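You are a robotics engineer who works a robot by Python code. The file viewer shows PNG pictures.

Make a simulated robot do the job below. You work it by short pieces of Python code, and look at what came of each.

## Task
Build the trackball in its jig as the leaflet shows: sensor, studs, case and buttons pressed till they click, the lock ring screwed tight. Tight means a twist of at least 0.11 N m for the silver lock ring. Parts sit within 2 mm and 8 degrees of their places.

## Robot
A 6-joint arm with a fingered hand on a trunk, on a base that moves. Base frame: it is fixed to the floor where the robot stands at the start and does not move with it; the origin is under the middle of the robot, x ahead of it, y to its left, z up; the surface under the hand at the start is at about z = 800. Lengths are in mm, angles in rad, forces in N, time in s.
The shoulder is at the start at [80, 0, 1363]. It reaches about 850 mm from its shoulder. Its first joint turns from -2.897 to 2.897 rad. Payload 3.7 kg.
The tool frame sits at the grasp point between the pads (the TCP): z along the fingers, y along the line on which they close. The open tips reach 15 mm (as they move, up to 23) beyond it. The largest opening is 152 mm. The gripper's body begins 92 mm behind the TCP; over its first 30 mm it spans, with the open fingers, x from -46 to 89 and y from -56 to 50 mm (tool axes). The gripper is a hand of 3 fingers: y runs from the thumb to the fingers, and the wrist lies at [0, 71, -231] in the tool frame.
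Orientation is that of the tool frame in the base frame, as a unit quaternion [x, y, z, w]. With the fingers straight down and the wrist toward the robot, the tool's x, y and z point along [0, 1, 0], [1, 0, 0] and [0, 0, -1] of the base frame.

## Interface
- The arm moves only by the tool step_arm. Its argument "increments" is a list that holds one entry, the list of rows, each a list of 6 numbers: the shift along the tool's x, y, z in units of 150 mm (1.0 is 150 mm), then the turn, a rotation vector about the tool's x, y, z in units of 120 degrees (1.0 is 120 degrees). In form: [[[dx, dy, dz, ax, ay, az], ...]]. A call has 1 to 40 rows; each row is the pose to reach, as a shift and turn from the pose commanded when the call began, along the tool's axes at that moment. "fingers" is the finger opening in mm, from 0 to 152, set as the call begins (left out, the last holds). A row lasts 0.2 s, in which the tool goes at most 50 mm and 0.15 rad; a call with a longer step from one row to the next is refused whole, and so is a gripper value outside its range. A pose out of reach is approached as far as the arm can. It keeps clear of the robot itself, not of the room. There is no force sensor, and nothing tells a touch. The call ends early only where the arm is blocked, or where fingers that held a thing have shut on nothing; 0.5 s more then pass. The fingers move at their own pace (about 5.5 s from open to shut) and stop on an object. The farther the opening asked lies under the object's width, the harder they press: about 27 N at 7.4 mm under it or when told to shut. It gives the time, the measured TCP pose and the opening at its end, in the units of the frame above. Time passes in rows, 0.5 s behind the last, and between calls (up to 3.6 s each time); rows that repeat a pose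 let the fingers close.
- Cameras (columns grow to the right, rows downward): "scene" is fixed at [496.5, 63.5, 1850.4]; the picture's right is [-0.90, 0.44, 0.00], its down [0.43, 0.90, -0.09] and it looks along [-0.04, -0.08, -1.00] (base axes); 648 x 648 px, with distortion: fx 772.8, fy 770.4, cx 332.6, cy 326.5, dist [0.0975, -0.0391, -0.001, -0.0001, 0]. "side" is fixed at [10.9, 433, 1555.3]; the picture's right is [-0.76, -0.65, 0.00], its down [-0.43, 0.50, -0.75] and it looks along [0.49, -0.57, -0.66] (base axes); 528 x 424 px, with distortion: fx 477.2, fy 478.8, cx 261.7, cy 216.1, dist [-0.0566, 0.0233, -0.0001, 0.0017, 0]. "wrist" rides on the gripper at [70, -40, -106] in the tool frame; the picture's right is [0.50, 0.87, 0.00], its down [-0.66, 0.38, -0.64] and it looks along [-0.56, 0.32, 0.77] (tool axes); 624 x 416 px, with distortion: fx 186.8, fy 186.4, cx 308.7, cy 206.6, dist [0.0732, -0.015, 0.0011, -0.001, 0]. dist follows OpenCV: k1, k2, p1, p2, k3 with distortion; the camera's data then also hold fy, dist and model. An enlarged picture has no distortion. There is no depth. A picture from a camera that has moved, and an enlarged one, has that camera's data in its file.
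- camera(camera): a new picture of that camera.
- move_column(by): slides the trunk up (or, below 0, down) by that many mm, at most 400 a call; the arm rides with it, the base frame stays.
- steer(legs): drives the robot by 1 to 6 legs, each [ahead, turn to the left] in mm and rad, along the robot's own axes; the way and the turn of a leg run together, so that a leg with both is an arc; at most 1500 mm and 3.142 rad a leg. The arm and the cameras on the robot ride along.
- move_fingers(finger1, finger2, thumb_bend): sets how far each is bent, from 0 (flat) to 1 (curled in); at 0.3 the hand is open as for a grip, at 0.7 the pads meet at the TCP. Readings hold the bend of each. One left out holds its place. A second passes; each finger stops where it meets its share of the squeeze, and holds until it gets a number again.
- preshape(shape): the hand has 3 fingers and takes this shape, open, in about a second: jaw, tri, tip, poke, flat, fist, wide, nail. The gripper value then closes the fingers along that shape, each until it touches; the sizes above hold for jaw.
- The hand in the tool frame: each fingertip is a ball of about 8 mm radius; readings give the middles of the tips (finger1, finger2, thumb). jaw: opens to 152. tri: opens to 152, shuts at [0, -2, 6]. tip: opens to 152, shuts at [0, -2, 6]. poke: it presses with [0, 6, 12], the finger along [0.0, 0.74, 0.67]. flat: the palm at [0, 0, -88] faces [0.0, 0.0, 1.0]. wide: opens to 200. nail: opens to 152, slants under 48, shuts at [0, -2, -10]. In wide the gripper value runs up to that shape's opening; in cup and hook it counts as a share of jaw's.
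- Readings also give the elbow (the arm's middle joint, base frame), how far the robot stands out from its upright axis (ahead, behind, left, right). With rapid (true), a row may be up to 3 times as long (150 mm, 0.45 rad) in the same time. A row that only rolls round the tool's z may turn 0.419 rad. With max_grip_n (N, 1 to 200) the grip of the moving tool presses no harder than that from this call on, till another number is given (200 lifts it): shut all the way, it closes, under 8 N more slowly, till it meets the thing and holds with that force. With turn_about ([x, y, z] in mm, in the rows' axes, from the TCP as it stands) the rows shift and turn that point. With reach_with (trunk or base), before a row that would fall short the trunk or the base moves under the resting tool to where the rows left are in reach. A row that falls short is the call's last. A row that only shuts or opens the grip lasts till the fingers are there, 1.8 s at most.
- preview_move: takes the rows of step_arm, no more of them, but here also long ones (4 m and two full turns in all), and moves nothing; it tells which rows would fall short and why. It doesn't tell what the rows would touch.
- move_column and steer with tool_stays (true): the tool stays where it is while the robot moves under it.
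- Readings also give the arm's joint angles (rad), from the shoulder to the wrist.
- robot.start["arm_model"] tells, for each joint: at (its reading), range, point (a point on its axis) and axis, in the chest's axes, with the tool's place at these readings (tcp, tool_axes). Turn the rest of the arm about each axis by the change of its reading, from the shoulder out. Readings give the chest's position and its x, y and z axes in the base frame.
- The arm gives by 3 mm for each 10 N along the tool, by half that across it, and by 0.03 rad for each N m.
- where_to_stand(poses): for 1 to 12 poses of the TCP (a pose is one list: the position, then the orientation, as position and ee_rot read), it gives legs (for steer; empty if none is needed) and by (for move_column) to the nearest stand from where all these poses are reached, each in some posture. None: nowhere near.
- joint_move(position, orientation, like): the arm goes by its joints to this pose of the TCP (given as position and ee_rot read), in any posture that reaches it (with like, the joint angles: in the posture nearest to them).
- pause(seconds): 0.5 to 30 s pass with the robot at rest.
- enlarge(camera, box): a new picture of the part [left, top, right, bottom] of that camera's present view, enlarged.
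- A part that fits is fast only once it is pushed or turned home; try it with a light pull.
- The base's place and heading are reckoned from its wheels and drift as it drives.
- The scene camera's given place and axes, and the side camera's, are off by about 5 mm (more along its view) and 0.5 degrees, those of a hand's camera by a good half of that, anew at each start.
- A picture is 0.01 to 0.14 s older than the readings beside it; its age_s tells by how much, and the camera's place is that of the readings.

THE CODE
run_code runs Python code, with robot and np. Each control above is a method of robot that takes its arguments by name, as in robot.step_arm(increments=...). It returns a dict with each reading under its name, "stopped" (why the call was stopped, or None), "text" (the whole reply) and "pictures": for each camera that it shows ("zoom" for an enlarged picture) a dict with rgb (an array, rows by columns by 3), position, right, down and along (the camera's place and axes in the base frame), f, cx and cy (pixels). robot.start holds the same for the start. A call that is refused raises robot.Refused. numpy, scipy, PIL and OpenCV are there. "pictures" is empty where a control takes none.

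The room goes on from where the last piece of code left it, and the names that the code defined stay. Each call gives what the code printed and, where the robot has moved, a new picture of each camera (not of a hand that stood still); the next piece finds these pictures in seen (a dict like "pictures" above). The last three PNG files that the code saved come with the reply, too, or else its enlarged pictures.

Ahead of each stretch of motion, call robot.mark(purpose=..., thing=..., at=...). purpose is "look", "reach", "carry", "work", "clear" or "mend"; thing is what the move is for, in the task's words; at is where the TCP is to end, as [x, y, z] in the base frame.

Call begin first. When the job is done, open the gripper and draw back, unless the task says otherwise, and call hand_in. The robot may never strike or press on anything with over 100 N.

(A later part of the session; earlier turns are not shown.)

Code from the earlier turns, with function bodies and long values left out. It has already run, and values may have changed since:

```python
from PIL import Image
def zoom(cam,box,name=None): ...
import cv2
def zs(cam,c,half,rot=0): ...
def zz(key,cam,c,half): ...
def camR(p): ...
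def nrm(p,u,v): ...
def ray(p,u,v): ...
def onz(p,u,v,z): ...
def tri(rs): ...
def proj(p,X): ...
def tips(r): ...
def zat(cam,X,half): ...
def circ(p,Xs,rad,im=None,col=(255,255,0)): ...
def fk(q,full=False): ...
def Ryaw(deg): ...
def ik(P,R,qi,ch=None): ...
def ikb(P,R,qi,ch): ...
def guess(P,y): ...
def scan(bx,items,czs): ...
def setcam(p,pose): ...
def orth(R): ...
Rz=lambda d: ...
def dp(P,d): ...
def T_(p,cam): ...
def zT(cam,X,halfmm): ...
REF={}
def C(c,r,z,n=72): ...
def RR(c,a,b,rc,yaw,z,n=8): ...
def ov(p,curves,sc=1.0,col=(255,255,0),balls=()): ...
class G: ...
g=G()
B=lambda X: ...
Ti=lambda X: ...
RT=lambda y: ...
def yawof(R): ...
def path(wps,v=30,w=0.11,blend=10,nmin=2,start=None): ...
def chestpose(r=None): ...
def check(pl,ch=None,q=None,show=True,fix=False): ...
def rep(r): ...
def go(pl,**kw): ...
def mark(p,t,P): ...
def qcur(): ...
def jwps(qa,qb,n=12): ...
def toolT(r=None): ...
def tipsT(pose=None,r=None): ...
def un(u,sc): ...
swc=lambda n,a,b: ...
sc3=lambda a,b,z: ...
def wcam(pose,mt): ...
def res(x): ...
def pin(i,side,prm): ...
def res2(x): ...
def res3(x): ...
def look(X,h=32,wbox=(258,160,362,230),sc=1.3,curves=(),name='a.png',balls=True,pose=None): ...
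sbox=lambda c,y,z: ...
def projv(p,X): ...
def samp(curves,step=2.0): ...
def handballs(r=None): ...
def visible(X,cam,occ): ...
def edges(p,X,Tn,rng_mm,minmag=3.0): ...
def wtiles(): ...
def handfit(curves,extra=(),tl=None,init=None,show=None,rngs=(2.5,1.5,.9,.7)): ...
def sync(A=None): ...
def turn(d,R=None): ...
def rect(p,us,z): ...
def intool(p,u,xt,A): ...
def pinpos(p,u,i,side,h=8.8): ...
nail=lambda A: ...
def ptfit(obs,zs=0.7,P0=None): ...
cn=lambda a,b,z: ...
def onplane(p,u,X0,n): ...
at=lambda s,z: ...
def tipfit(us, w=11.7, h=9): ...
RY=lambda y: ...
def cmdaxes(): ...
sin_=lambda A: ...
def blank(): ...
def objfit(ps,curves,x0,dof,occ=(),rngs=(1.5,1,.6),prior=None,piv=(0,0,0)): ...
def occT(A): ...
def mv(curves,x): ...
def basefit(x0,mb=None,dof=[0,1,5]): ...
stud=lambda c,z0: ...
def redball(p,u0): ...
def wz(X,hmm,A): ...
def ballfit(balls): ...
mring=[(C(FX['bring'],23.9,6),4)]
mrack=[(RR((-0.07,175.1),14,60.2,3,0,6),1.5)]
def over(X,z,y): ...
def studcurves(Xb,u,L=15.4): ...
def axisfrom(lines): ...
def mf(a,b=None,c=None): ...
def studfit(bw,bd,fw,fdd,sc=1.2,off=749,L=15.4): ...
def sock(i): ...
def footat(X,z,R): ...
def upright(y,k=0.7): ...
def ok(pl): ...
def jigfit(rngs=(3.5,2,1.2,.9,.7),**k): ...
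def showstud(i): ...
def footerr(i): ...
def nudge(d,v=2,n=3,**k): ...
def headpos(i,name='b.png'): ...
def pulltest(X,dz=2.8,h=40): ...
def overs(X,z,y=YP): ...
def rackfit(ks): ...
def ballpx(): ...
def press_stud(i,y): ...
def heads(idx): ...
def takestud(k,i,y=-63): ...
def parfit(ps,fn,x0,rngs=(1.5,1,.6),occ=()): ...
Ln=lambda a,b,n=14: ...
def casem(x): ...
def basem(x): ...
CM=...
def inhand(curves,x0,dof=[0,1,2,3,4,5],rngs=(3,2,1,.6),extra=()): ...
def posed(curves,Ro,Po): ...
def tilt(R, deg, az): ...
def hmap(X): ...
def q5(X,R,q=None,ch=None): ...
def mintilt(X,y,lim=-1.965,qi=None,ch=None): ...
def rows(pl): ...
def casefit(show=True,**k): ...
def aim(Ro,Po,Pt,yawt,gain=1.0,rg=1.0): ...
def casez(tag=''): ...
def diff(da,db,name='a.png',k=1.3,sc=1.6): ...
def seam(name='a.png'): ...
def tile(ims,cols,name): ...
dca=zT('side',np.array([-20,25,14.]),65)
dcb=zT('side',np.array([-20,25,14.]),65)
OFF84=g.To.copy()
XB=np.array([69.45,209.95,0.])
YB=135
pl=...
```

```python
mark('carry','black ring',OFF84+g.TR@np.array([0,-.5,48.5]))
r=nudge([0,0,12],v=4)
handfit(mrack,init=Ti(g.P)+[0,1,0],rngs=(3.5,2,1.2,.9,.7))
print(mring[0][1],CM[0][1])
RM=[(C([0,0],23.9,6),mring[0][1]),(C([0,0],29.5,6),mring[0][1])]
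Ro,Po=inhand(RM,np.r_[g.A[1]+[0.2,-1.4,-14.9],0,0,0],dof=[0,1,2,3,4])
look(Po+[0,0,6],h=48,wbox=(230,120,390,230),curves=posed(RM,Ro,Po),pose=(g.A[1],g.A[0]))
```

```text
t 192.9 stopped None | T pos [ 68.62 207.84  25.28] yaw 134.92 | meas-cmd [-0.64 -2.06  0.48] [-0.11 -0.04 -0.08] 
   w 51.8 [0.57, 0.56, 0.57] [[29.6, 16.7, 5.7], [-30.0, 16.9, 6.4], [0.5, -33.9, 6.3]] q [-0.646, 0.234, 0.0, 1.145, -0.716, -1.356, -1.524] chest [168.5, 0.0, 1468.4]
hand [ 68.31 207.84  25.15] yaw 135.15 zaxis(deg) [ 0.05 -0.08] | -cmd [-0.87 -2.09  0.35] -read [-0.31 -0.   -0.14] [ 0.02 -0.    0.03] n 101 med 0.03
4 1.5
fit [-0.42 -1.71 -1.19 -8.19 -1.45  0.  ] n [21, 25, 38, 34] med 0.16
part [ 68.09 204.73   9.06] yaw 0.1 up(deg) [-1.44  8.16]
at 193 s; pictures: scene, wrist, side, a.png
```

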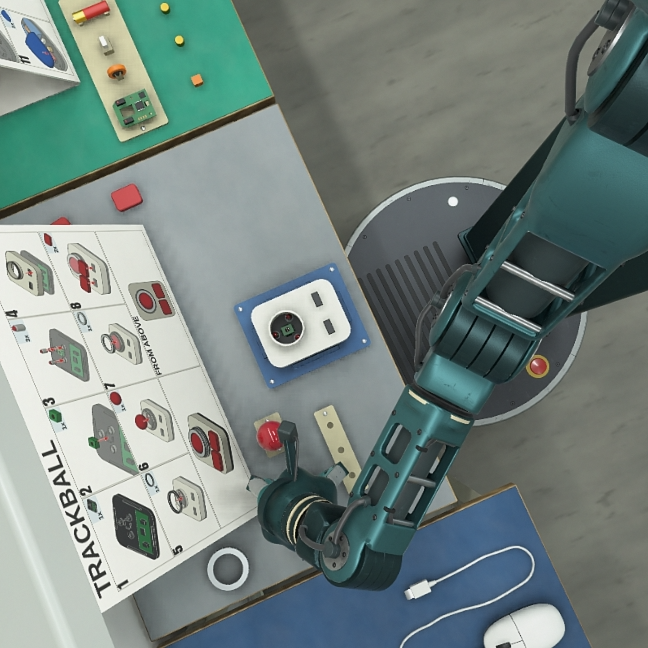

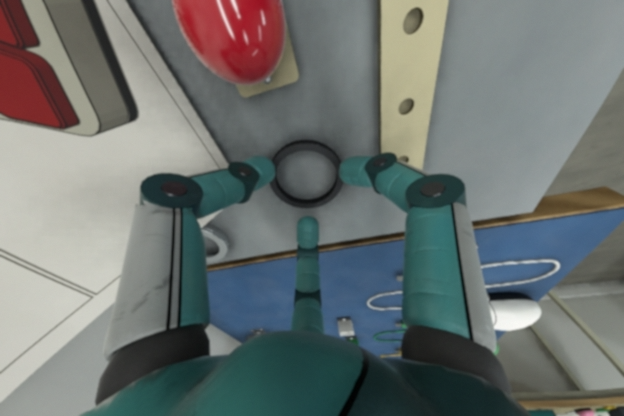

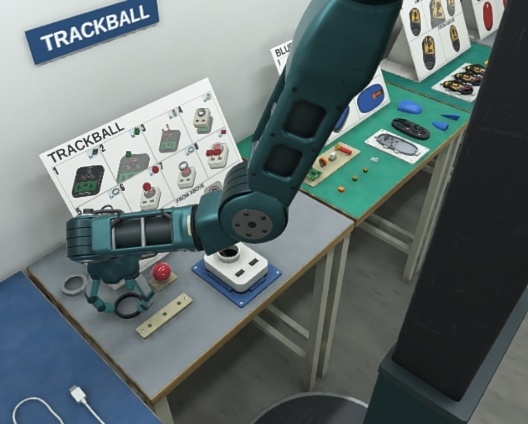

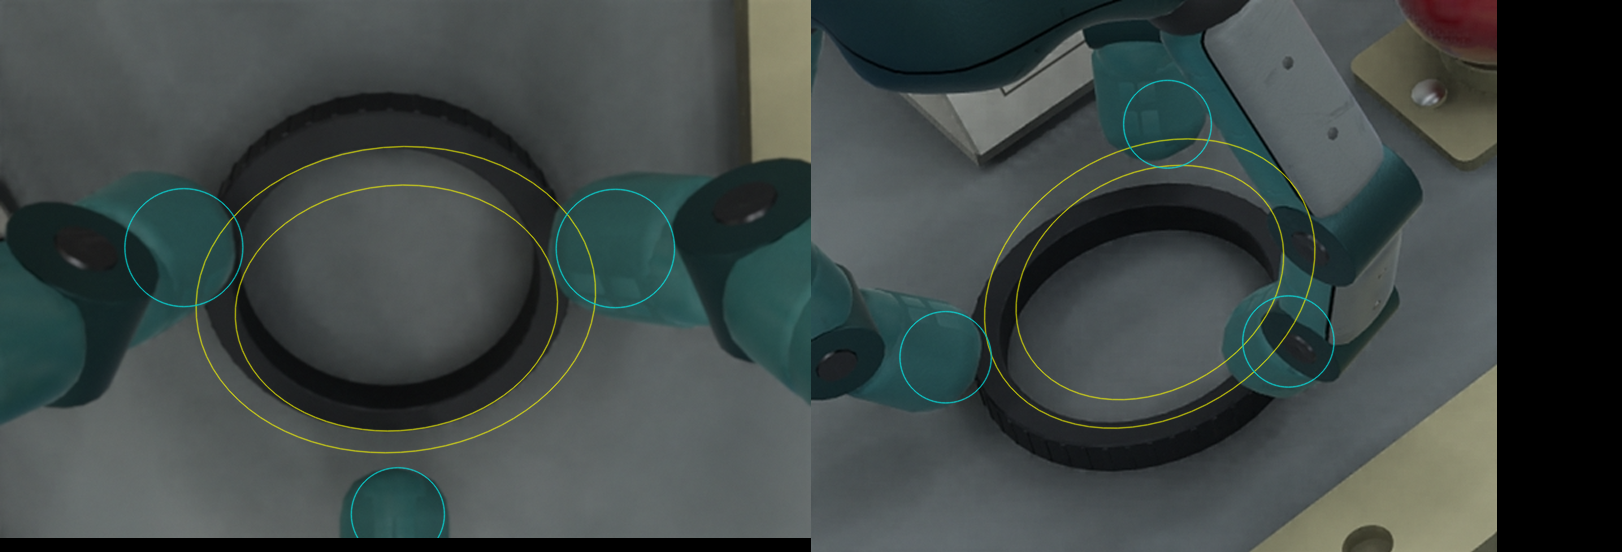

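```python
d=zT('side',XB+[0,0,6],45)
x=objfit([d],mring,np.zeros(6),[0,1],occT(g.A),rngs=(3,2,1,.6))
x=objfit(g.tl,mring,np.zeros(6),[0,1],occT(g.A),rngs=(4,3,2,1,.6))
for P,R,r_ in g.log:
    t=np.array(r_['fingertips']);print(r_['time'],np.round(Ti(P)),r_['shape'],'w',r_['width'],'r',np.round(np.hypot(t[:,0],t[:,1]),1),'z',t[:,2])
tp=tipsT((g.A[1],g.A[0]));ims=[]
for t in tp:
    d=zT('side',t+[0,0,5],20);d=dict(d);d['rgb']=(255*(d['rgb']/255.)**0.6).astype(np.uint8);ims.append(ov(d,[],560/d['rgb'].shape[0]))
tile(ims,3,'a.png')
ims=[]
for b in([215,145,285,195],[335,140,405,190],[280,205,340,265]):
    d=zoom('wrist',b);ims.append(Image.fromarray((255*(d['rgb']/255.)**0.6).astype(np.uint8)))
tile(ims,3,'b.png')
```

```text
fit [ 1.54 -1.55  0.    0.    0.    0.  ] n [28] med 0.08
fit [-0.9   0.11  0.    0.    0.    0.  ] n [12, 21, 22, 21] med 0.22
4.8 [ -68. -261.   67.] jaw w 32.5 r [24.1 24.1 24. ] z [5.8 5.7 6.3]
12.4 [ -65. -262.   12.] jaw w 32.5 r [24.1 24.1 24. ] z [5.8 5.7 6.3]
13.8 [ -64. -262.   11.] jaw w 12.4 r [15.3 13.6 12.7] z [5.2 4.7 5.3]
14.9 [ -64. -262.   31.] jaw w 12.9 r [15.3 13.6 12.7] z [5.2 4.7 5.3]
17.5 [-3.  0. 32.] jaw w 0.0 r [8.2 8.6 7.9] z [7.7 7.9 6.5]
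21.4 [  55. -121.   28.] poke w 0.0 r [20.3 19.9  0.2] z [-34.1 -32.5   6.6]
23.7 [  58. -121.   21.] poke w 0.0 r [20.3 19.9  0.2] z [-34.1 -32.5   6.6]
26.2 [  58. -120.   19.] poke w 0.0 r [20.3 19.9  2.2] z [-34.1 -32.5   6.7]
28.7 [  63. -118.   27.] poke w 0.0 r [20.3 19.9  0.6] z [-34.1 -32.5   6. ]
31.6 [  64. -118.   17.] poke w 0.0 r [20.3 19.9  0.6] z [-34.1 -32.5   6. ]
34.3 [  59. -120.   18.] poke w 0.0 r [20.3 19.9  0.6] z [-34.1 -32.5   7.7]
36.3 [  69. -117.   15.] poke w 0.0 r [20.3 19.9  0.5] z [-34.1 -32.5   5.8]
41.2 [  80. -112.   16.] poke w 0.0 r [20.3 19.9  0.4] z [-34.1 -32.5   7.1]
43.1 [  34. -111.   66.] poke w 0.0 r [20.3 19.9  0.4] z [-34.1 -32.5   7.1]
49.1 [  51. -115.   54.] nail w 26.2 r [21.8 21.6 21.6] z [-10.2 -10.  -10. ]
56.3 [  64. -117.   17.] jaw w 23.0 r [19.6 19.9 20.4] z [6.6 6.1 5.5]
57.6 [  63. -120.   10.] jaw w 23.4 r [19.6 19.9 20.4] z [6.6 6.1 5.5]
59.9 [  63. -120.   11.] jaw w 13.1 r [13.6 12.6 14.8] z [6.  5.6 6.5]
64.9 [ 60. -90.  21.] jaw w 13.1 r [13.6 13.2 14.8] z [6.  5.8 6.5]
67.4 [-2.  1. 30.] jaw w 13.2 r [13.6 13.2 14.8] z [6.  5.8 6.5]
68.5 [-3.  2. 28.] jaw w 12.9 r [13.6 13.2 14.8] z [6.  5.8 6.5]
69.6 [-3.  1. 27.] jaw w 12.9 r [13.6 13.2 14.8] z [6.  5.8 6.5]
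70.9 [-3.  1. 23.] jaw w 12.7 r [13.6 13.2 14.8] z [6.  5.8 6.5]
72.3 [-2.  2. 38.] jaw w 20.7 r [17.9 18.1 17.2] z [6.  6.8 6.4]
75.6 [-2.  2. 23.] jaw w 0.0 r [6.2 8.7 6. ] z [6.1 7.2 5.9]
77.1 [-2.  2. 36.] jaw w 0.0 r [6.7 8.7 6.3] z [6.5 5.4 6.6]
79.7 [-3.  2. 25.] jaw w 22.8 r [19.8 19.3 20.1] z [5.9 6.1 6.4]
81.8 [-2.  1. 25.] jaw w 9.2 r [15.3 12.3 12.5] z [5.7 5.9 6.1]
83.1 [-2.  1. 28.] jaw w 9.1 r [15.  12.3 13.4] z [7.6 5.9 7.1]
83.8 [-2.  1. 25.] jaw w 9.3 r [15.  12.3 12.7] z [7.6 5.9 5.3]
87.3 [ -2. 141.  30.] jaw w 20.4 r [19.8 17.5 18.6] z [5.9 6.4 5.8]
88.3 [ -1. 140.  19.] jaw w 20.4 r [19.8 17.5 18.6] z [5.9 6.4 5.8]
89.7 [ -1. 140.  19.] jaw w 4.5 r [15.1  7.2  6. ] z [5.2 4.7 5.6]
91.1 [ -1. 140.  19.] jaw w 20.6 r [21.2 18.3 18.2] z [6.  6.7 6.2]
92.6 [ -1. 140.  20.] jaw w 20.3 r [18.4 18.3 19. ] z [6.3 6.7 6.3]
94.3 [ -1. 140.  20.] jaw w 15.0 r [13.  12.1 10.5] z [5.  4.1 3.5]
95.8 [ -2. 145.  19.] jaw w 14.4 r [13.  12.1 10.5] z [5.  4.1 3.5]
98.5 [ -2. 141.  18.] fingers w 15.2 r [17.1 18.5 18.1] z [4.2 4.3 7.1]
99.1 [ -2. 140.  17.] fingers w 16.1 r [17.1 18.5 18.2] z [4.2 4.3 6.9]
101.1 [ -2. 139.  18.] fingers w 9.3 r [11.1 11.6 15.9] z [5.7 6.3 5.9]
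103.8 [ -0. 144.  18.] fingers w 4.1 r [11.2 12.4 10.1] z [6.7 6.3 5.9]
105.1 [ -0. 144.  38.] fingers w 5.0 r [12.4 12.6 10.1] z [7.  7.1 5.9]
107.8 [ -8. -14.  38.] fingers w 5.0 r [12.4 12.6 10.1] z [7.  7.1 5.9]
108.9 [ -9. -14.  36.] fingers w 5.0 r [12.4 12.6 10.1] z [7.  7.1 5.9]
109.8 [ -9. -13.  35.] fingers w 4.9 r [12.4 12.6 10.1] z [7.  7.1 5.9]
110.5 [-10. -12.  36.] fingers w 4.9 r [12.4 12.6 10.1] z [7.  7.1 5.9]
111.8 [-10. -12.  31.] fingers w 4.9 r [12.4 12.6 10.1] z [7.  7.1 5.9]
113.3 [ -9. -14.  44.] jaw w 13.8 r [16.4 14.6 15.6] z [7.1 6.9 5.8]
115.8 [ -9. -14.  31.] jaw w 0.2 r [6.6 5.8 6. ] z [5.3 4.8 6.6]
117.3 [ -9. -14.  44.] jaw w 0.2 r [7.2 7.1 6.6] z [7.7 7.2 6.6]
118.4 [ -9. -14.  44.] jaw w 16.5 r [15.9 16.4 15.8] z [6.4 5.5 5.9]
119.6 [ -9. -14.  30.] jaw w 15.8 r [16.2 16.4 15.8] z [6.9 5.5 5.9]
122.1 [ -9. -14.  33.] fingers w 4.5 r [10.  10.4 12.9] z [6.8 5.8 5.5]
125.3 [  0. 177.  24.] jaw w 19.8 r [17.4 17.  18.2] z [5.3 5.9 5.9]
126.2 [ -0. 177.  20.] jaw w 19.8 r [17.4 17.  18.2] z [5.3 5.9 5.9]
127.0 [ -1. 177.  20.] jaw w 19.8 r [17.4 17.  18.2] z [5.3 5.9 5.9]
130.1 [ -1. 177.  42.] fingers w 5.3 r [12.3 12.9 10.4] z [6.4 6.8 7.3]
133.1 [16.  2. 38.] fingers w 5.3 r [12.3 12.9 10.4] z [6.4 6.8 6.8]
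134.3 [16.  2. 33.] fingers w 5.3 r [12.3 12.9 10.4] z [6.4 6.8 6.8]
135.1 [16.  3. 32.] fingers w 5.2 r [12.3 12.9 10.4] z [6.4 6.8 6.8]
136.6 [17.  1. 45.] jaw w 14.2 r [16.2 16.1 14.7] z [5.6 5.7 6.8]
139.3 [16.  1. 32.] jaw w 0.0 r [5.7 6.8 5.3] z [5.6 5.7 6.5]
140.6 [16.  1. 46.] jaw w 0.0 r [6.4 6.5 6.8] z [6.  5.8 6.8]
143.4 [ -0. 213.  24.] jaw w 16.9 r [16.7 17.3 17.2] z [5.7 5.4 6.5]
144.1 [ -0. 213.  20.] jaw w 16.9 r [16.7 17.3 17.2] z [5.7 5.4 6.5]
144.7 [ -1. 212.  20.] jaw w 16.9 r [16.7 17.3 17.2] z [5.7 5.4 6.5]
146.8 [ -1. 212.  38.] fingers w 4.2 r [11.7 12.1  9.9] z [6.8 6.8 7.7]
149.7 [-9. 17. 38.] fingers w 5.4 r [12.4 12.5 11.2] z [6.3 6.3 6.3]
150.6 [-9. 18. 36.] fingers w 5.4 r [12.4 12.5 11.2] z [6.3 6.3 6.3]
151.2 [-9. 17. 36.] fingers w 5.4 r [12.4 12.5 11.2] z [6.3 6.3 6.3]
152.5 [-9. 16. 32.] fingers w 5.4 r [12.4 12.5 11.2] z [6.3 6.3 6.3]
153.4 [-11.  16.  31.] fingers w 5.4 r [12.4 12.5 11.2] z [6.3 6.3 6.3]
154.1 [-11.  16.  28.] fingers w 5.4 r [12.4 12.5 11.2] z [6.3 6.3 6.3]
156.0 [-10.  15.  44.] jaw w 15.3 r [16.7 15.8 15.3] z [6.4 6.2 6.2]
158.6 [-10.  16.  30.] jaw w 0.0 r [4.8 6.1 5.7] z [4.4 5.7 6.9]
161.1 [-10.  16.  44.] jaw w 0.0 r [6.4 6.9 7.3] z [7.4 5.9 7.6]
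164.2 [ -21. -181.   51.] jaw w 62.7 r [38.8 39.6 38.4] z [6.1 6.1 5.7]
165.3 [ -22. -182.   34.] jaw w 62.7 r [38.8 39.6 38.4] z [6.1 6.1 5.7]
167.0 [ -22. -182.   34.] jaw w 45.1 r [28.4 27.8 29.6] z [4.7 4.7 4.8]
168.3 [ -22. -182.   48.] jaw w 45.4 r [28.4 27.8 29.6] z [4.7 4.7 4.8]
174.7 [-3.  2. 76.] jaw w 44.3 r [28.4 27.8 29. ] z [4.7 4.7 7. ]
176.4 [-0.  0. 54.] jaw w 44.9 r [28.4 27.8 30.5] z [4.7 4.7 5.1]
178.1 [-0.  0. 45.] jaw w 45.0 r [28.4 27.8 29.4] z [4.7 4.7 5.4]
179.7 [-0.  0. 35.] jaw w 46.9 r [28.8 27.8 29.4] z [3.6 4.7 5.4]
181.3 [-0.  0. 47.] jaw w 45.6 r [28.9 27.8 29.4] z [5.2 4.7 5.4]
182.6 [-0.  0. 49.] jaw w 44.4 r [28.9 28.  29.4] z [5.2 5.9 5.4]
183.4 [-0.  0. 46.] jaw w 44.7 r [28.9 27.7 29.9] z [5.2 5.7 5.4]
185.9 [ 8. 24. 76.] jaw w 72.1 r [45.5 44.  44.2] z [6.3 6.5 6.1]
188.8 [ 68. 210.  28.] jaw w 72.1 r [45.5 44.  44.2] z [6.3 6.5 6.1]
190.2 [ 69. 210.  13.] jaw w 68.3 r [42.1 42.5 42. ] z [6.2 6.1 6.3]
191.5 [ 69. 210.  13.] jaw w 52.9 r [34.1 33.9 33.9] z [6.4 6.1 6.3]
192.9 [ 69. 210.  25.] jaw w 51.8 r [34.  34.4 33.9] z [5.7 6.4 6.3]
at 193 s; pictures: a.png, b.png
```

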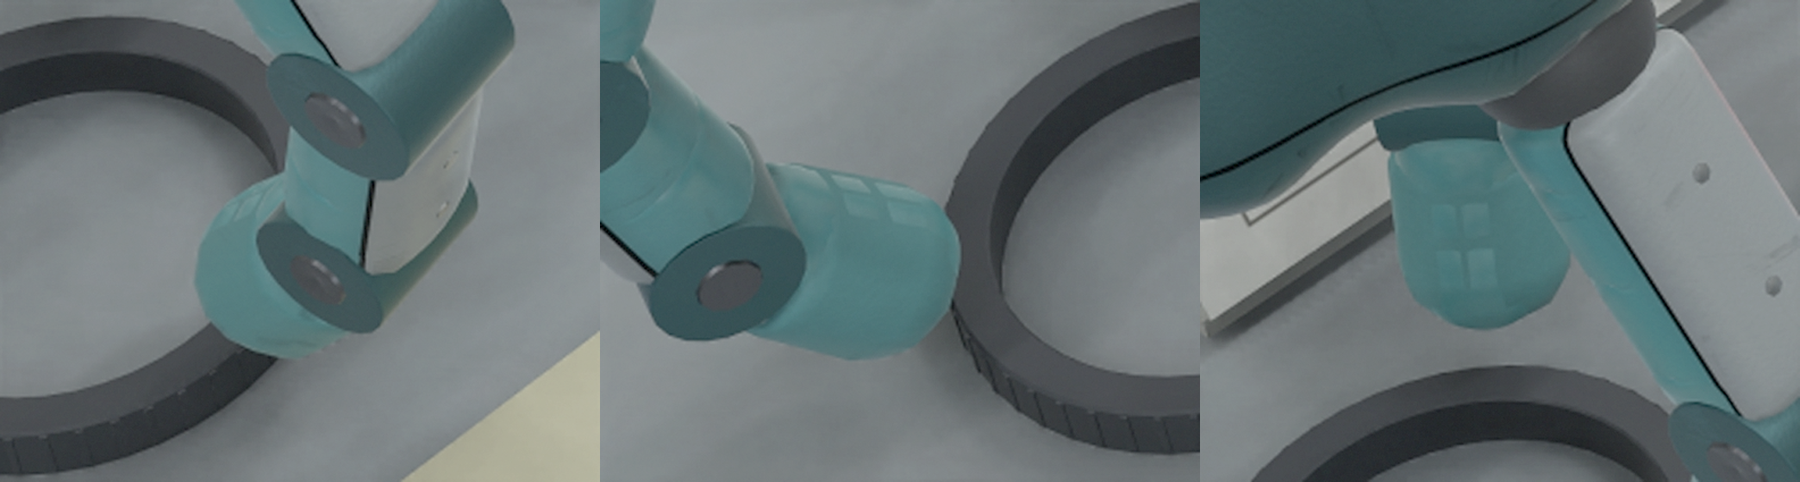

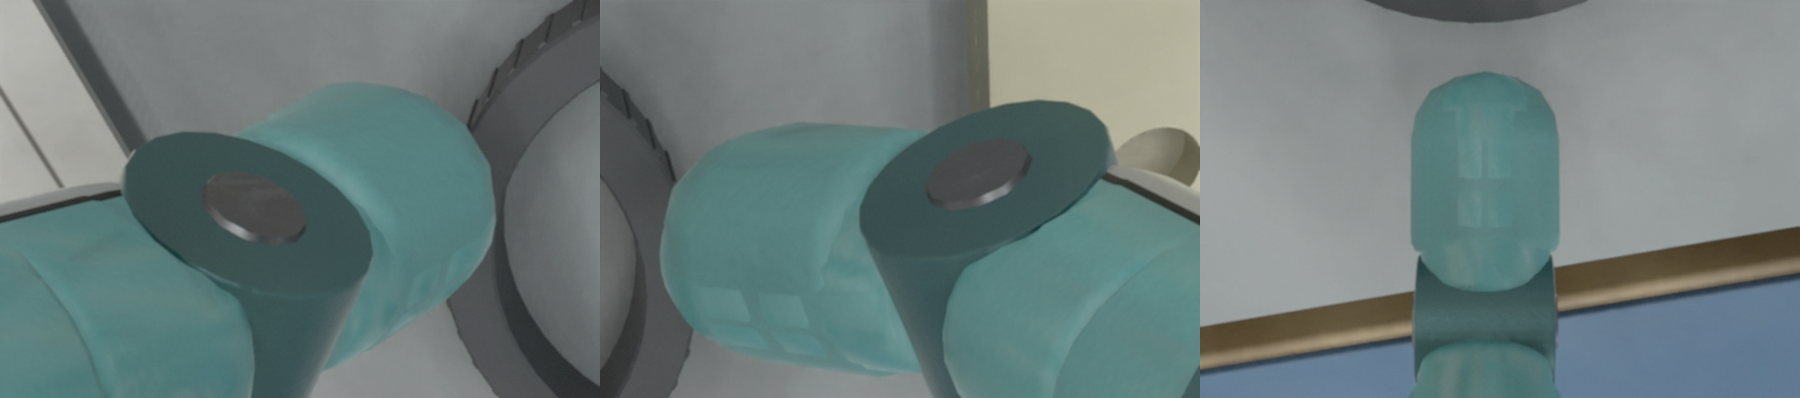

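```python
k=[k for k in REF if 'bring' in str(k)]
ref=REF[k[0]]
def topview(p,Xc,z,half=42,ppm=9):
    n=int(2*half*ppm);s=(np.arange(n)-n/2+.5)/ppm;gx_,gy_=np.meshgrid(s,-s)
    X=np.c_[gx_.ravel()+Xc[0],gy_.ravel()+Xc[1],np.full(n*n,z)];u=projv(p,X)[0].astype(np.float32)
    return cv2.remap(np.ascontiguousarray(p['rgb']),u[:,0].reshape(n,n),u[:,1].reshape(n,n),cv2.INTER_CUBIC)
rs=ref['side'];print(rs['position'],rs['rgb'].shape)
rs=rs if abs(rs['position'][2]-755)<30 else T_(rs,'side')
d=zT('side',XB+[0,0,6],45)
gam=lambda a:(255*(a/255.)**0.55).astype(np.uint8)
a=gam(topview(rs,XB,6));b=gam(topview(d,XB,6));ga=cv2.cvtColor(a,cv2.COLOR_RGB2GRAY);gb=cv2.cvtColor(b,cv2.COLOR_RGB2GRAY)
tile([Image.fromarray(a),Image.fromarray(np.dstack([ga,gb,gb]))],2,'a.png')
```

```text
[-512.97  456.79  758.83] (425, 528, 3)
at 193 s; pictures: a.png
```

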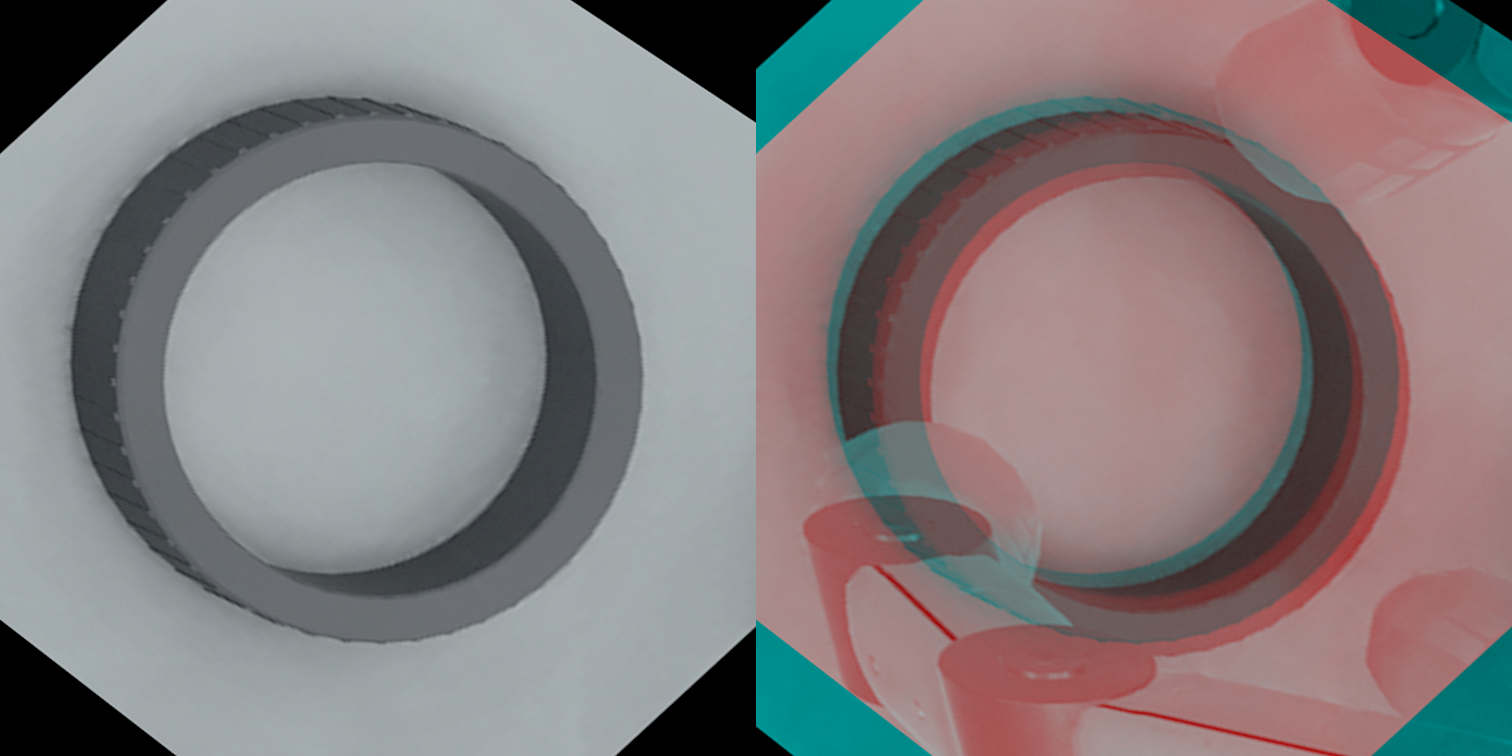

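```python
XB2=XB+[1.4,-1.5,0]
ringm=lambda X:[(C(X,24.0,6),2)]
handfit(ringm(XB2)+mrack,init=Ti(g.P)+[-.9,-1,0.3],rngs=(3,2,1.2,.9,.7))
sync()
mark('mend','black ring',B(XB2+[0,0,13]))
tgt=B(XB2+[0,0,8.0]);tgt[:2]=g.P[:2]+0.8*(tgt[:2]-g.P[:2])
mid=tgt.copy();mid[2]=g.P[2]-3
r=go(ok(path([(mid,g.R),(tgt,g.R)],v=3,blend=1.5)),fingers=62,max_grip_n=15)
handfit(ringm(XB2)+mrack,init=np.r_[Ti(g.P)[:2],13.3],rngs=(3,2,1.2,.9,.7))
look(XB2+[0,0,6],h=48,wbox=(230,130,390,240),curves=[c for c,_ in ringm(XB2)+mrack]+[C(XB2,29,6)],pose=(g.A[1],g.A[0]))
```

```text
hand [ 69.02 209.98  26.87] yaw 134.96 zaxis(deg) [ 0.21 -0.07] | -cmd [-0.16  0.06  2.07] -read [0.4  2.14 1.59] [ 0.04 -0.16 -0.15] n 161 med 0.12
t 194.8 stopped None | T pos [ 68.88 207.31  13.66] yaw 134.92 | meas-cmd [-1.66 -1.38  5.66] [-0.02 -0.26 -0.08] 
   w 62.1 [0.54, 0.54, 0.54] [[33.7, 20.9, 5.2], [-33.3, 18.6, 5.6], [-0.8, -39.3, 5.3]] q [-0.637, 0.258, 0.0, 1.051, -0.726, -1.299, -1.484] chest [166.7, -0.7, 1467.6]
hand [ 71.67 208.86  13.67] yaw 135.02 zaxis(deg) [0.38 0.02] | -cmd [1.18 0.1  5.67] -read [2.78 1.55 0.01] [ 0.03 -0.12 -0.1 ] n 164 med 0.07
at 195 s; pictures: scene, wrist, side, a.png
```

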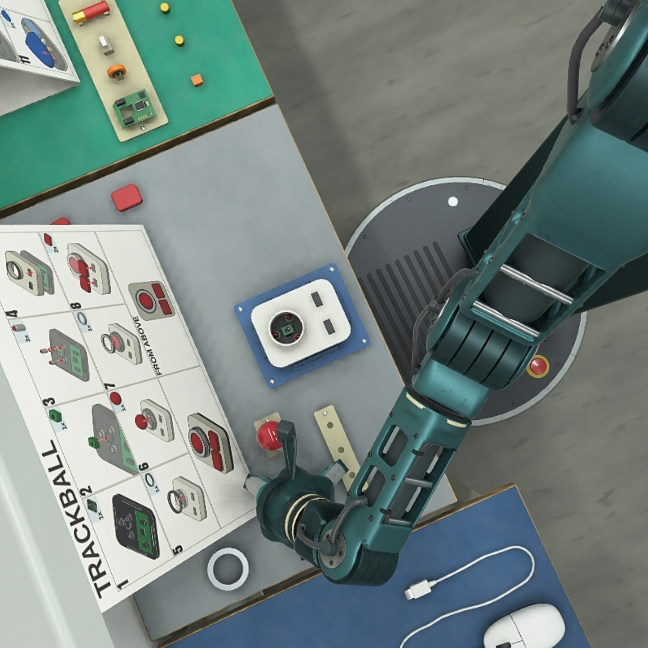

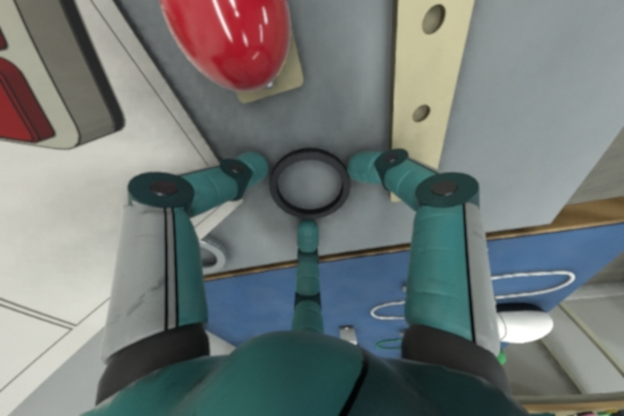

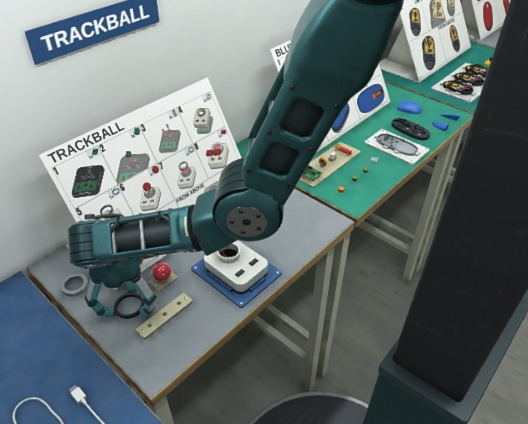

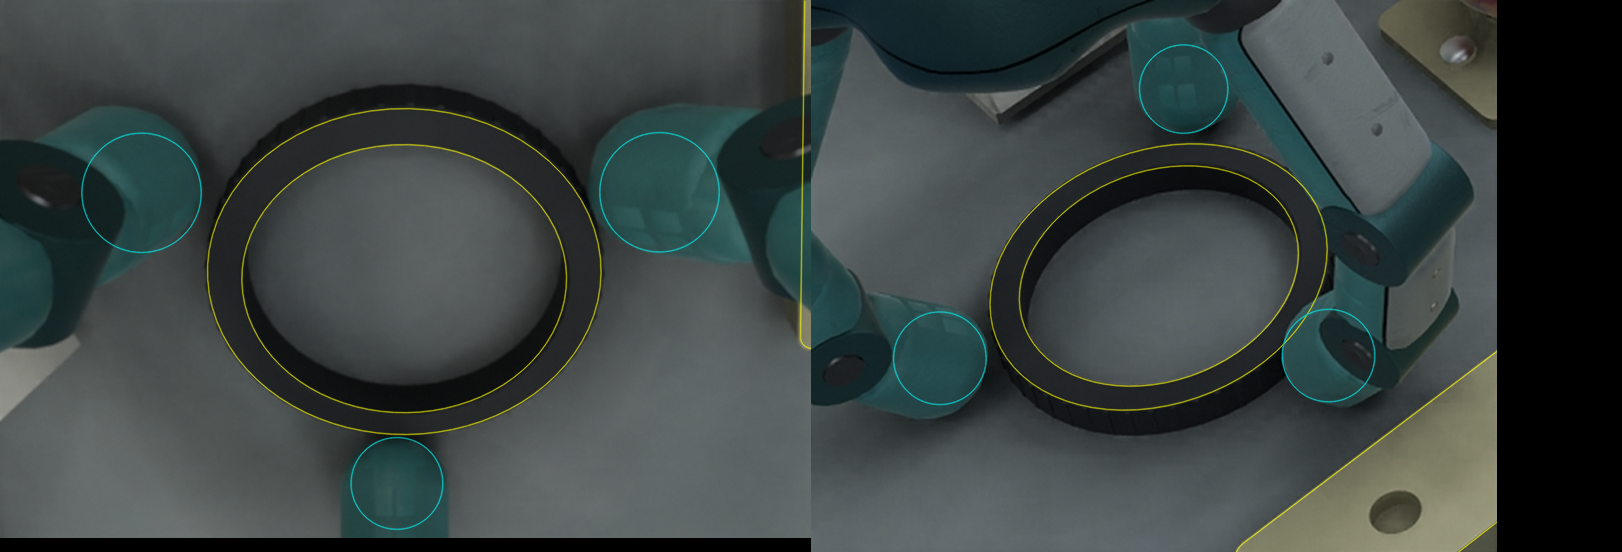

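```python
w0=zoom('wrist',[230,130,390,240]);d0=zT('side',XB2+[0,0,6],48)
r=go([(g.P,g.R)]*1,fingers=55.5)
handfit(ringm(XB2)+mrack,init=g.A[1],rngs=(2,1.2,.9,.7))
look(XB2+[0,0,6],h=48,wbox=(230,130,390,240),curves=[c for c,_ in ringm(XB2)+mrack]+[C(XB2,29,6)],pose=(g.A[1],g.A[0]))
diff(d0,g.d,'b.png',k=2.2)
```

```text
t 195.9 stopped None | T pos [ 69.43 205.93  14.36] yaw 134.92 | meas-cmd [-1.16 -2.78  6.36] [-0.02 -0.26 -0.08] 
   w 56.4 [0.56, 0.57, 0.55] [[29.9, 18.2, 5.0], [-29.5, 17.3, 5.1], [-0.1, -33.9, 5.4]] q [-0.639, 0.26, 0.0, 1.045, -0.728, -1.297, -1.482] chest [166.5, -0.5, 1467.5]
hand [ 71.07 209.16  12.65] yaw 135.07 zaxis(deg) [0.39 0.04] | -cmd [0.59 0.4  4.65] -read [ 1.64  3.22 -1.71] [ 0.06 -0.14 -0.04] n 151 med 0.07
at 196 s; pictures: scene, wrist, side, a.png, b.png
```

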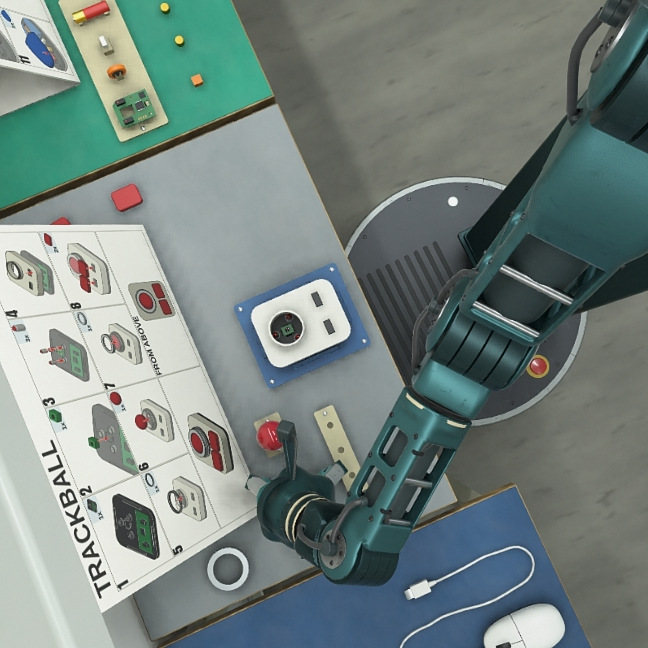

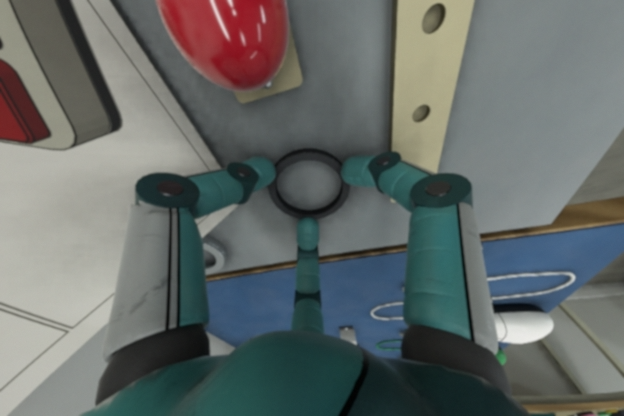

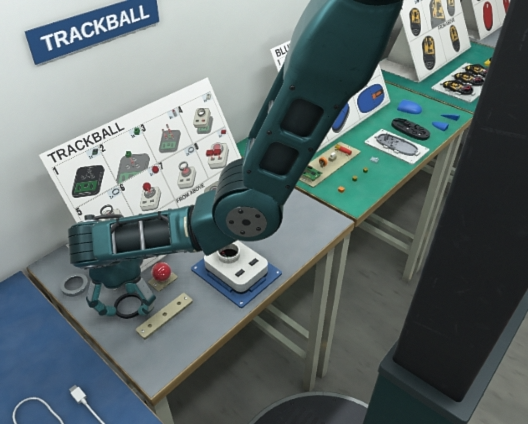

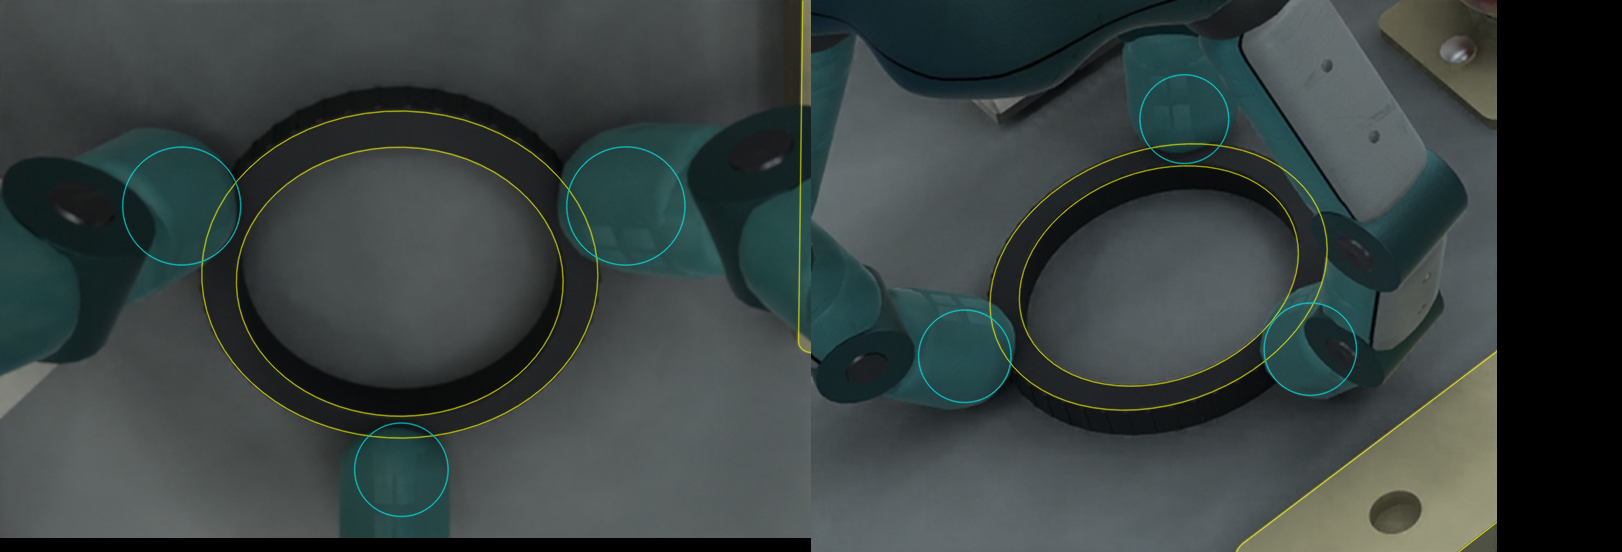

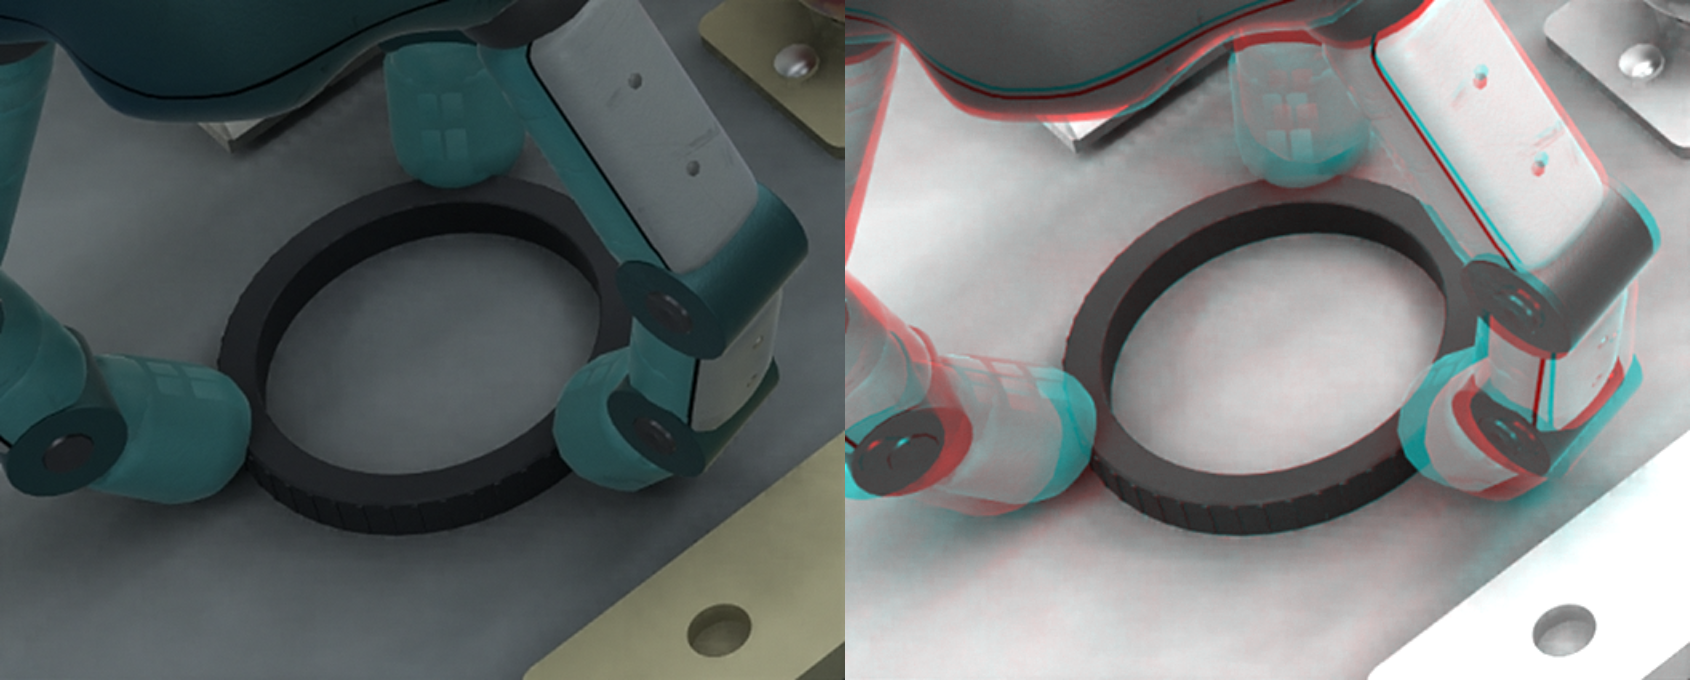

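```python
mark('carry','black ring',OFF84+g.TR@np.array([0,-.5,47.5]))
r=nudge([0,0,13],v=5)
handfit(mrack,init=Ti(g.P)+[0.5,0.3,0],rngs=(3,2,1.2,.9,.7))
RM=[(C([0,0],24.0,6),1.5),(C([0,0],29.1,6),1.5)]
Ro,Po=inhand(RM,np.r_[g.A[1]+[-0.3,-0.7,-13.2],0,0,0],dof=[0,1,2,3,4],rngs=(2,1.2,.7))
print(g.O[1])
look(Po+[0,0,6],h=48,wbox=(230,130,390,240),curves=posed(RM,Ro,Po),pose=(g.A[1],g.A[0]))
```

```text
t 197.4 stopped None | T pos [ 69.98 207.45  21.16] yaw 134.81 | meas-cmd [-0.56 -1.28  0.16] [-0.21 -0.08 -0.19] 
   w 53.1 [0.56, 0.56, 0.56] [[31.1, 18.6, 7.8], [-30.3, 18.0, 6.4], [0.4, -36.2, 7.5]] q [-0.639, 0.243, 0.0, 1.11, -0.719, -1.333, -1.513] chest [167.1, -1.3, 1467.2]
hand [ 70.41 207.45  20.32] yaw 135.18 zaxis(deg) [ 0.1  -0.14] | -cmd [-0.07 -1.3  -0.68] -read [ 0.44  0.   -0.84] [ 0.07 -0.01  0.17] n 97 med 0.02
fit [-1.73 -2.77  3.26 -8.49 -3.71  0.  ] n [86, 96, 129, 129] med 0.2
part [ 68.38 203.98  10.38] yaw 0.28 up(deg) [-3.7   8.46]
[ 3.89 -0.98  9.95]
at 197 s; pictures: scene, wrist, side, a.png
```

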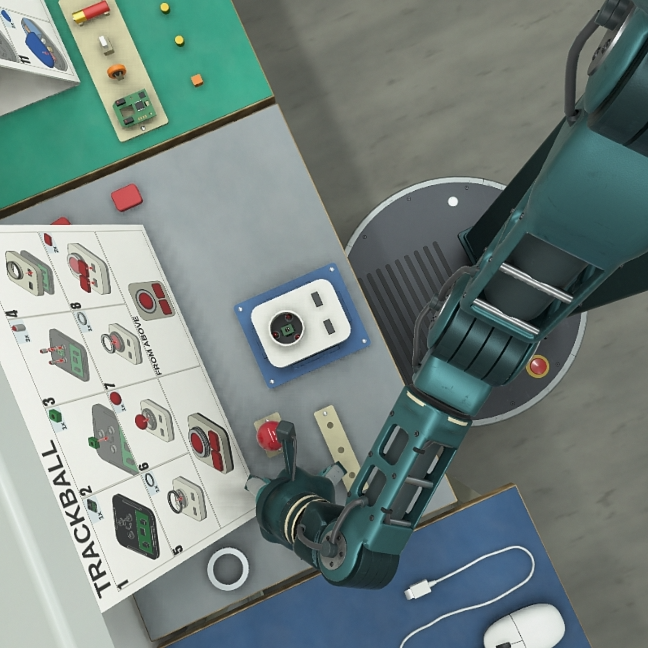

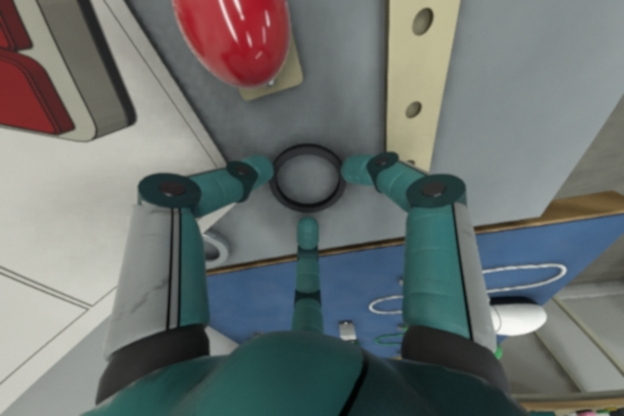

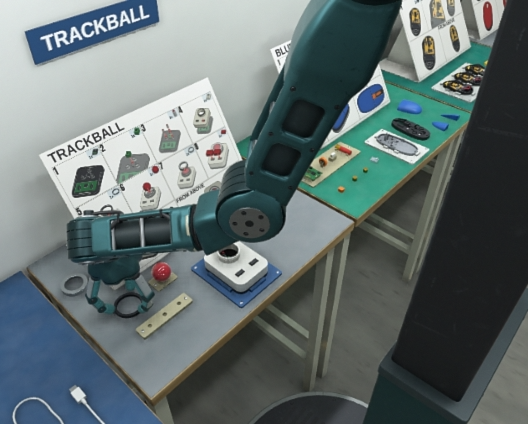

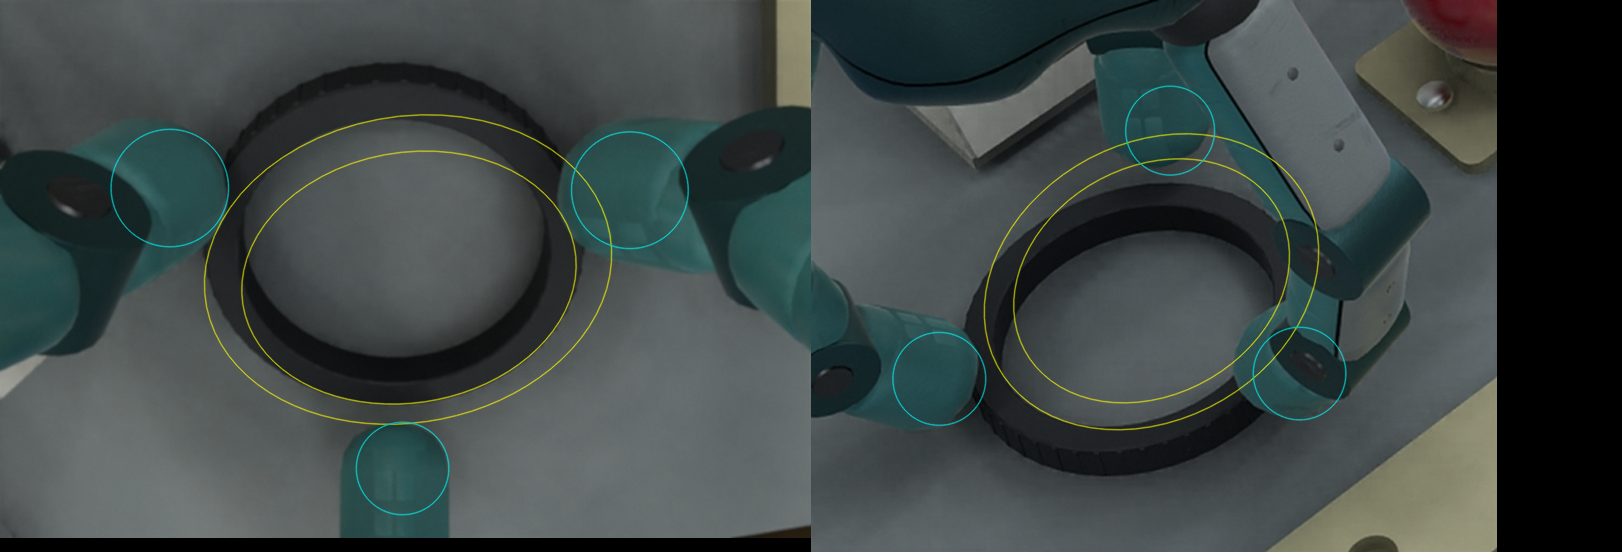

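```python
d=zT('side',XB2+[0,0,6],45)
x=objfit([d],ringm(XB2),np.zeros(6),[0,1],occT(g.A),rngs=(2,1,.6));XB2=XB2+x[:3]
handfit(ringm(XB2)+mrack,init=Ti(g.P)+[0.3,0.3,0],rngs=(2,1.2,.9,.7))
mark('mend','black ring',B(XB2+[0,0,13]))
r=nudge([0,0,11.0-g.A[1][2]],v=4,fingers=60)
d0=zT('side',XB2+[0,0,6],48)
handfit(ringm(XB2)+mrack,init=np.r_[g.A[1][:2],13.8],rngs=(2,1.2,.9,.7))
r=go([(g.P,g.R)]*1,fingers=42,max_grip_n=5)
handfit(ringm(XB2)+mrack,init=g.A[1],rngs=(2,1.2,.9,.7))
look(XB2+[0,0,6],h=48,wbox=(230,130,390,240),curves=[c for c,_ in ringm(XB2)+mrack]+[C(XB2,29,6)],pose=(g.A[1],g.A[0]))
diff(d0,g.d,'b.png',k=2.2);print(r['text'])
```

```text
fit [ 1.2 -0.4  0.   0.   0.   0. ] n [59] med 0.06
hand [ 71.17 208.63  21.84] yaw 134.95 zaxis(deg) [ 0.21 -0.16] | -cmd [ 0.69 -0.13  0.84] -read [1.2  1.18 0.68] [ 0.05 -0.12 -0.06] n 164 med 0.1
t 198.6 stopped None | T pos [ 68.7  206.81  15.36] yaw 134.92 | meas-cmd [-1.86 -1.88  5.2 ] [-0.32 -0.13 -0.08] 
   w 59.3 [0.55, 0.55, 0.55] [[33.4, 19.4, 6.0], [-32.6, 19.1, 6.0], [0.0, -37.8, 6.5]] q [-0.637, 0.258, 0.0, 1.051, -0.728, -1.3, -1.487] chest [166.2, -1.7, 1467.3]
hand [ 71.09 207.49  13.96] yaw 135.03 zaxis(deg) [ 0.24 -0.27] | -cmd [ 0.61 -1.27  3.8 ] -read [ 2.39  0.68 -1.39] [ 0.04 -0.1  -0.08] n 164 med 0.1
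t 199.6 stopped None | T pos [ 68.02 209.08  14.06] yaw 134.92 | meas-cmd [-2.46  0.42  3.9 ] [ 0.04 -0.11 -0.08] 
   w 53.0 [0.56, 0.56, 0.57] [[31.2, 18.1, 5.8], [-30.5, 18.3, 6.0], [-0.2, -32.3, 6.9]] q [-0.639, 0.258, 0.0, 1.052, -0.724, -1.3, -1.485] chest [166.6, -1.5, 1467.1]
hand [ 70.56 207.16  12.62] yaw 135.18 zaxis(deg) [0.16 0.12] | -cmd [ 0.07 -1.59  2.46] -read [ 2.54 -1.92 -1.44] [ 0.07 -0.05  0.06] n 132 med 0.05
time: 199.6
position: [587.8, 164.5, 815.3]
ee_rot: [-0.365, 0.931, 0.0, 0.001]
width: 53.0
shape: jaw
bend: [0.56, 0.56, 0.57]
fingertips: [[31.2, 18.1, 5.8], [-30.5, 18.3, 6.0], [-0.2, -32.3, 6.9]]
joint angles: [-0.639, 0.258, 0.0, 1.052, -0.724, -1.3, -1.485]
elbow: [344.3, 70.0, 1148.0]
joints allow a turn about the tool's z of: [1.047, -1.047]
trunk travel left (down, up): [-828.0, 12.0]
robot x, y, heading: [167.7, -1.1, -0.008]
stands out: [479.0, 268.0, 304.0, 304.0]
chest position: [166.6, -1.5, 1467.1]
chest axes: [[1.0, -0.0028, 0.001], [0.0028, 1.0, 0.0005], [-0.001, -0.0005, 1.0]]
at 200 s; pictures: scene, wrist, side, a.png, b.png
```

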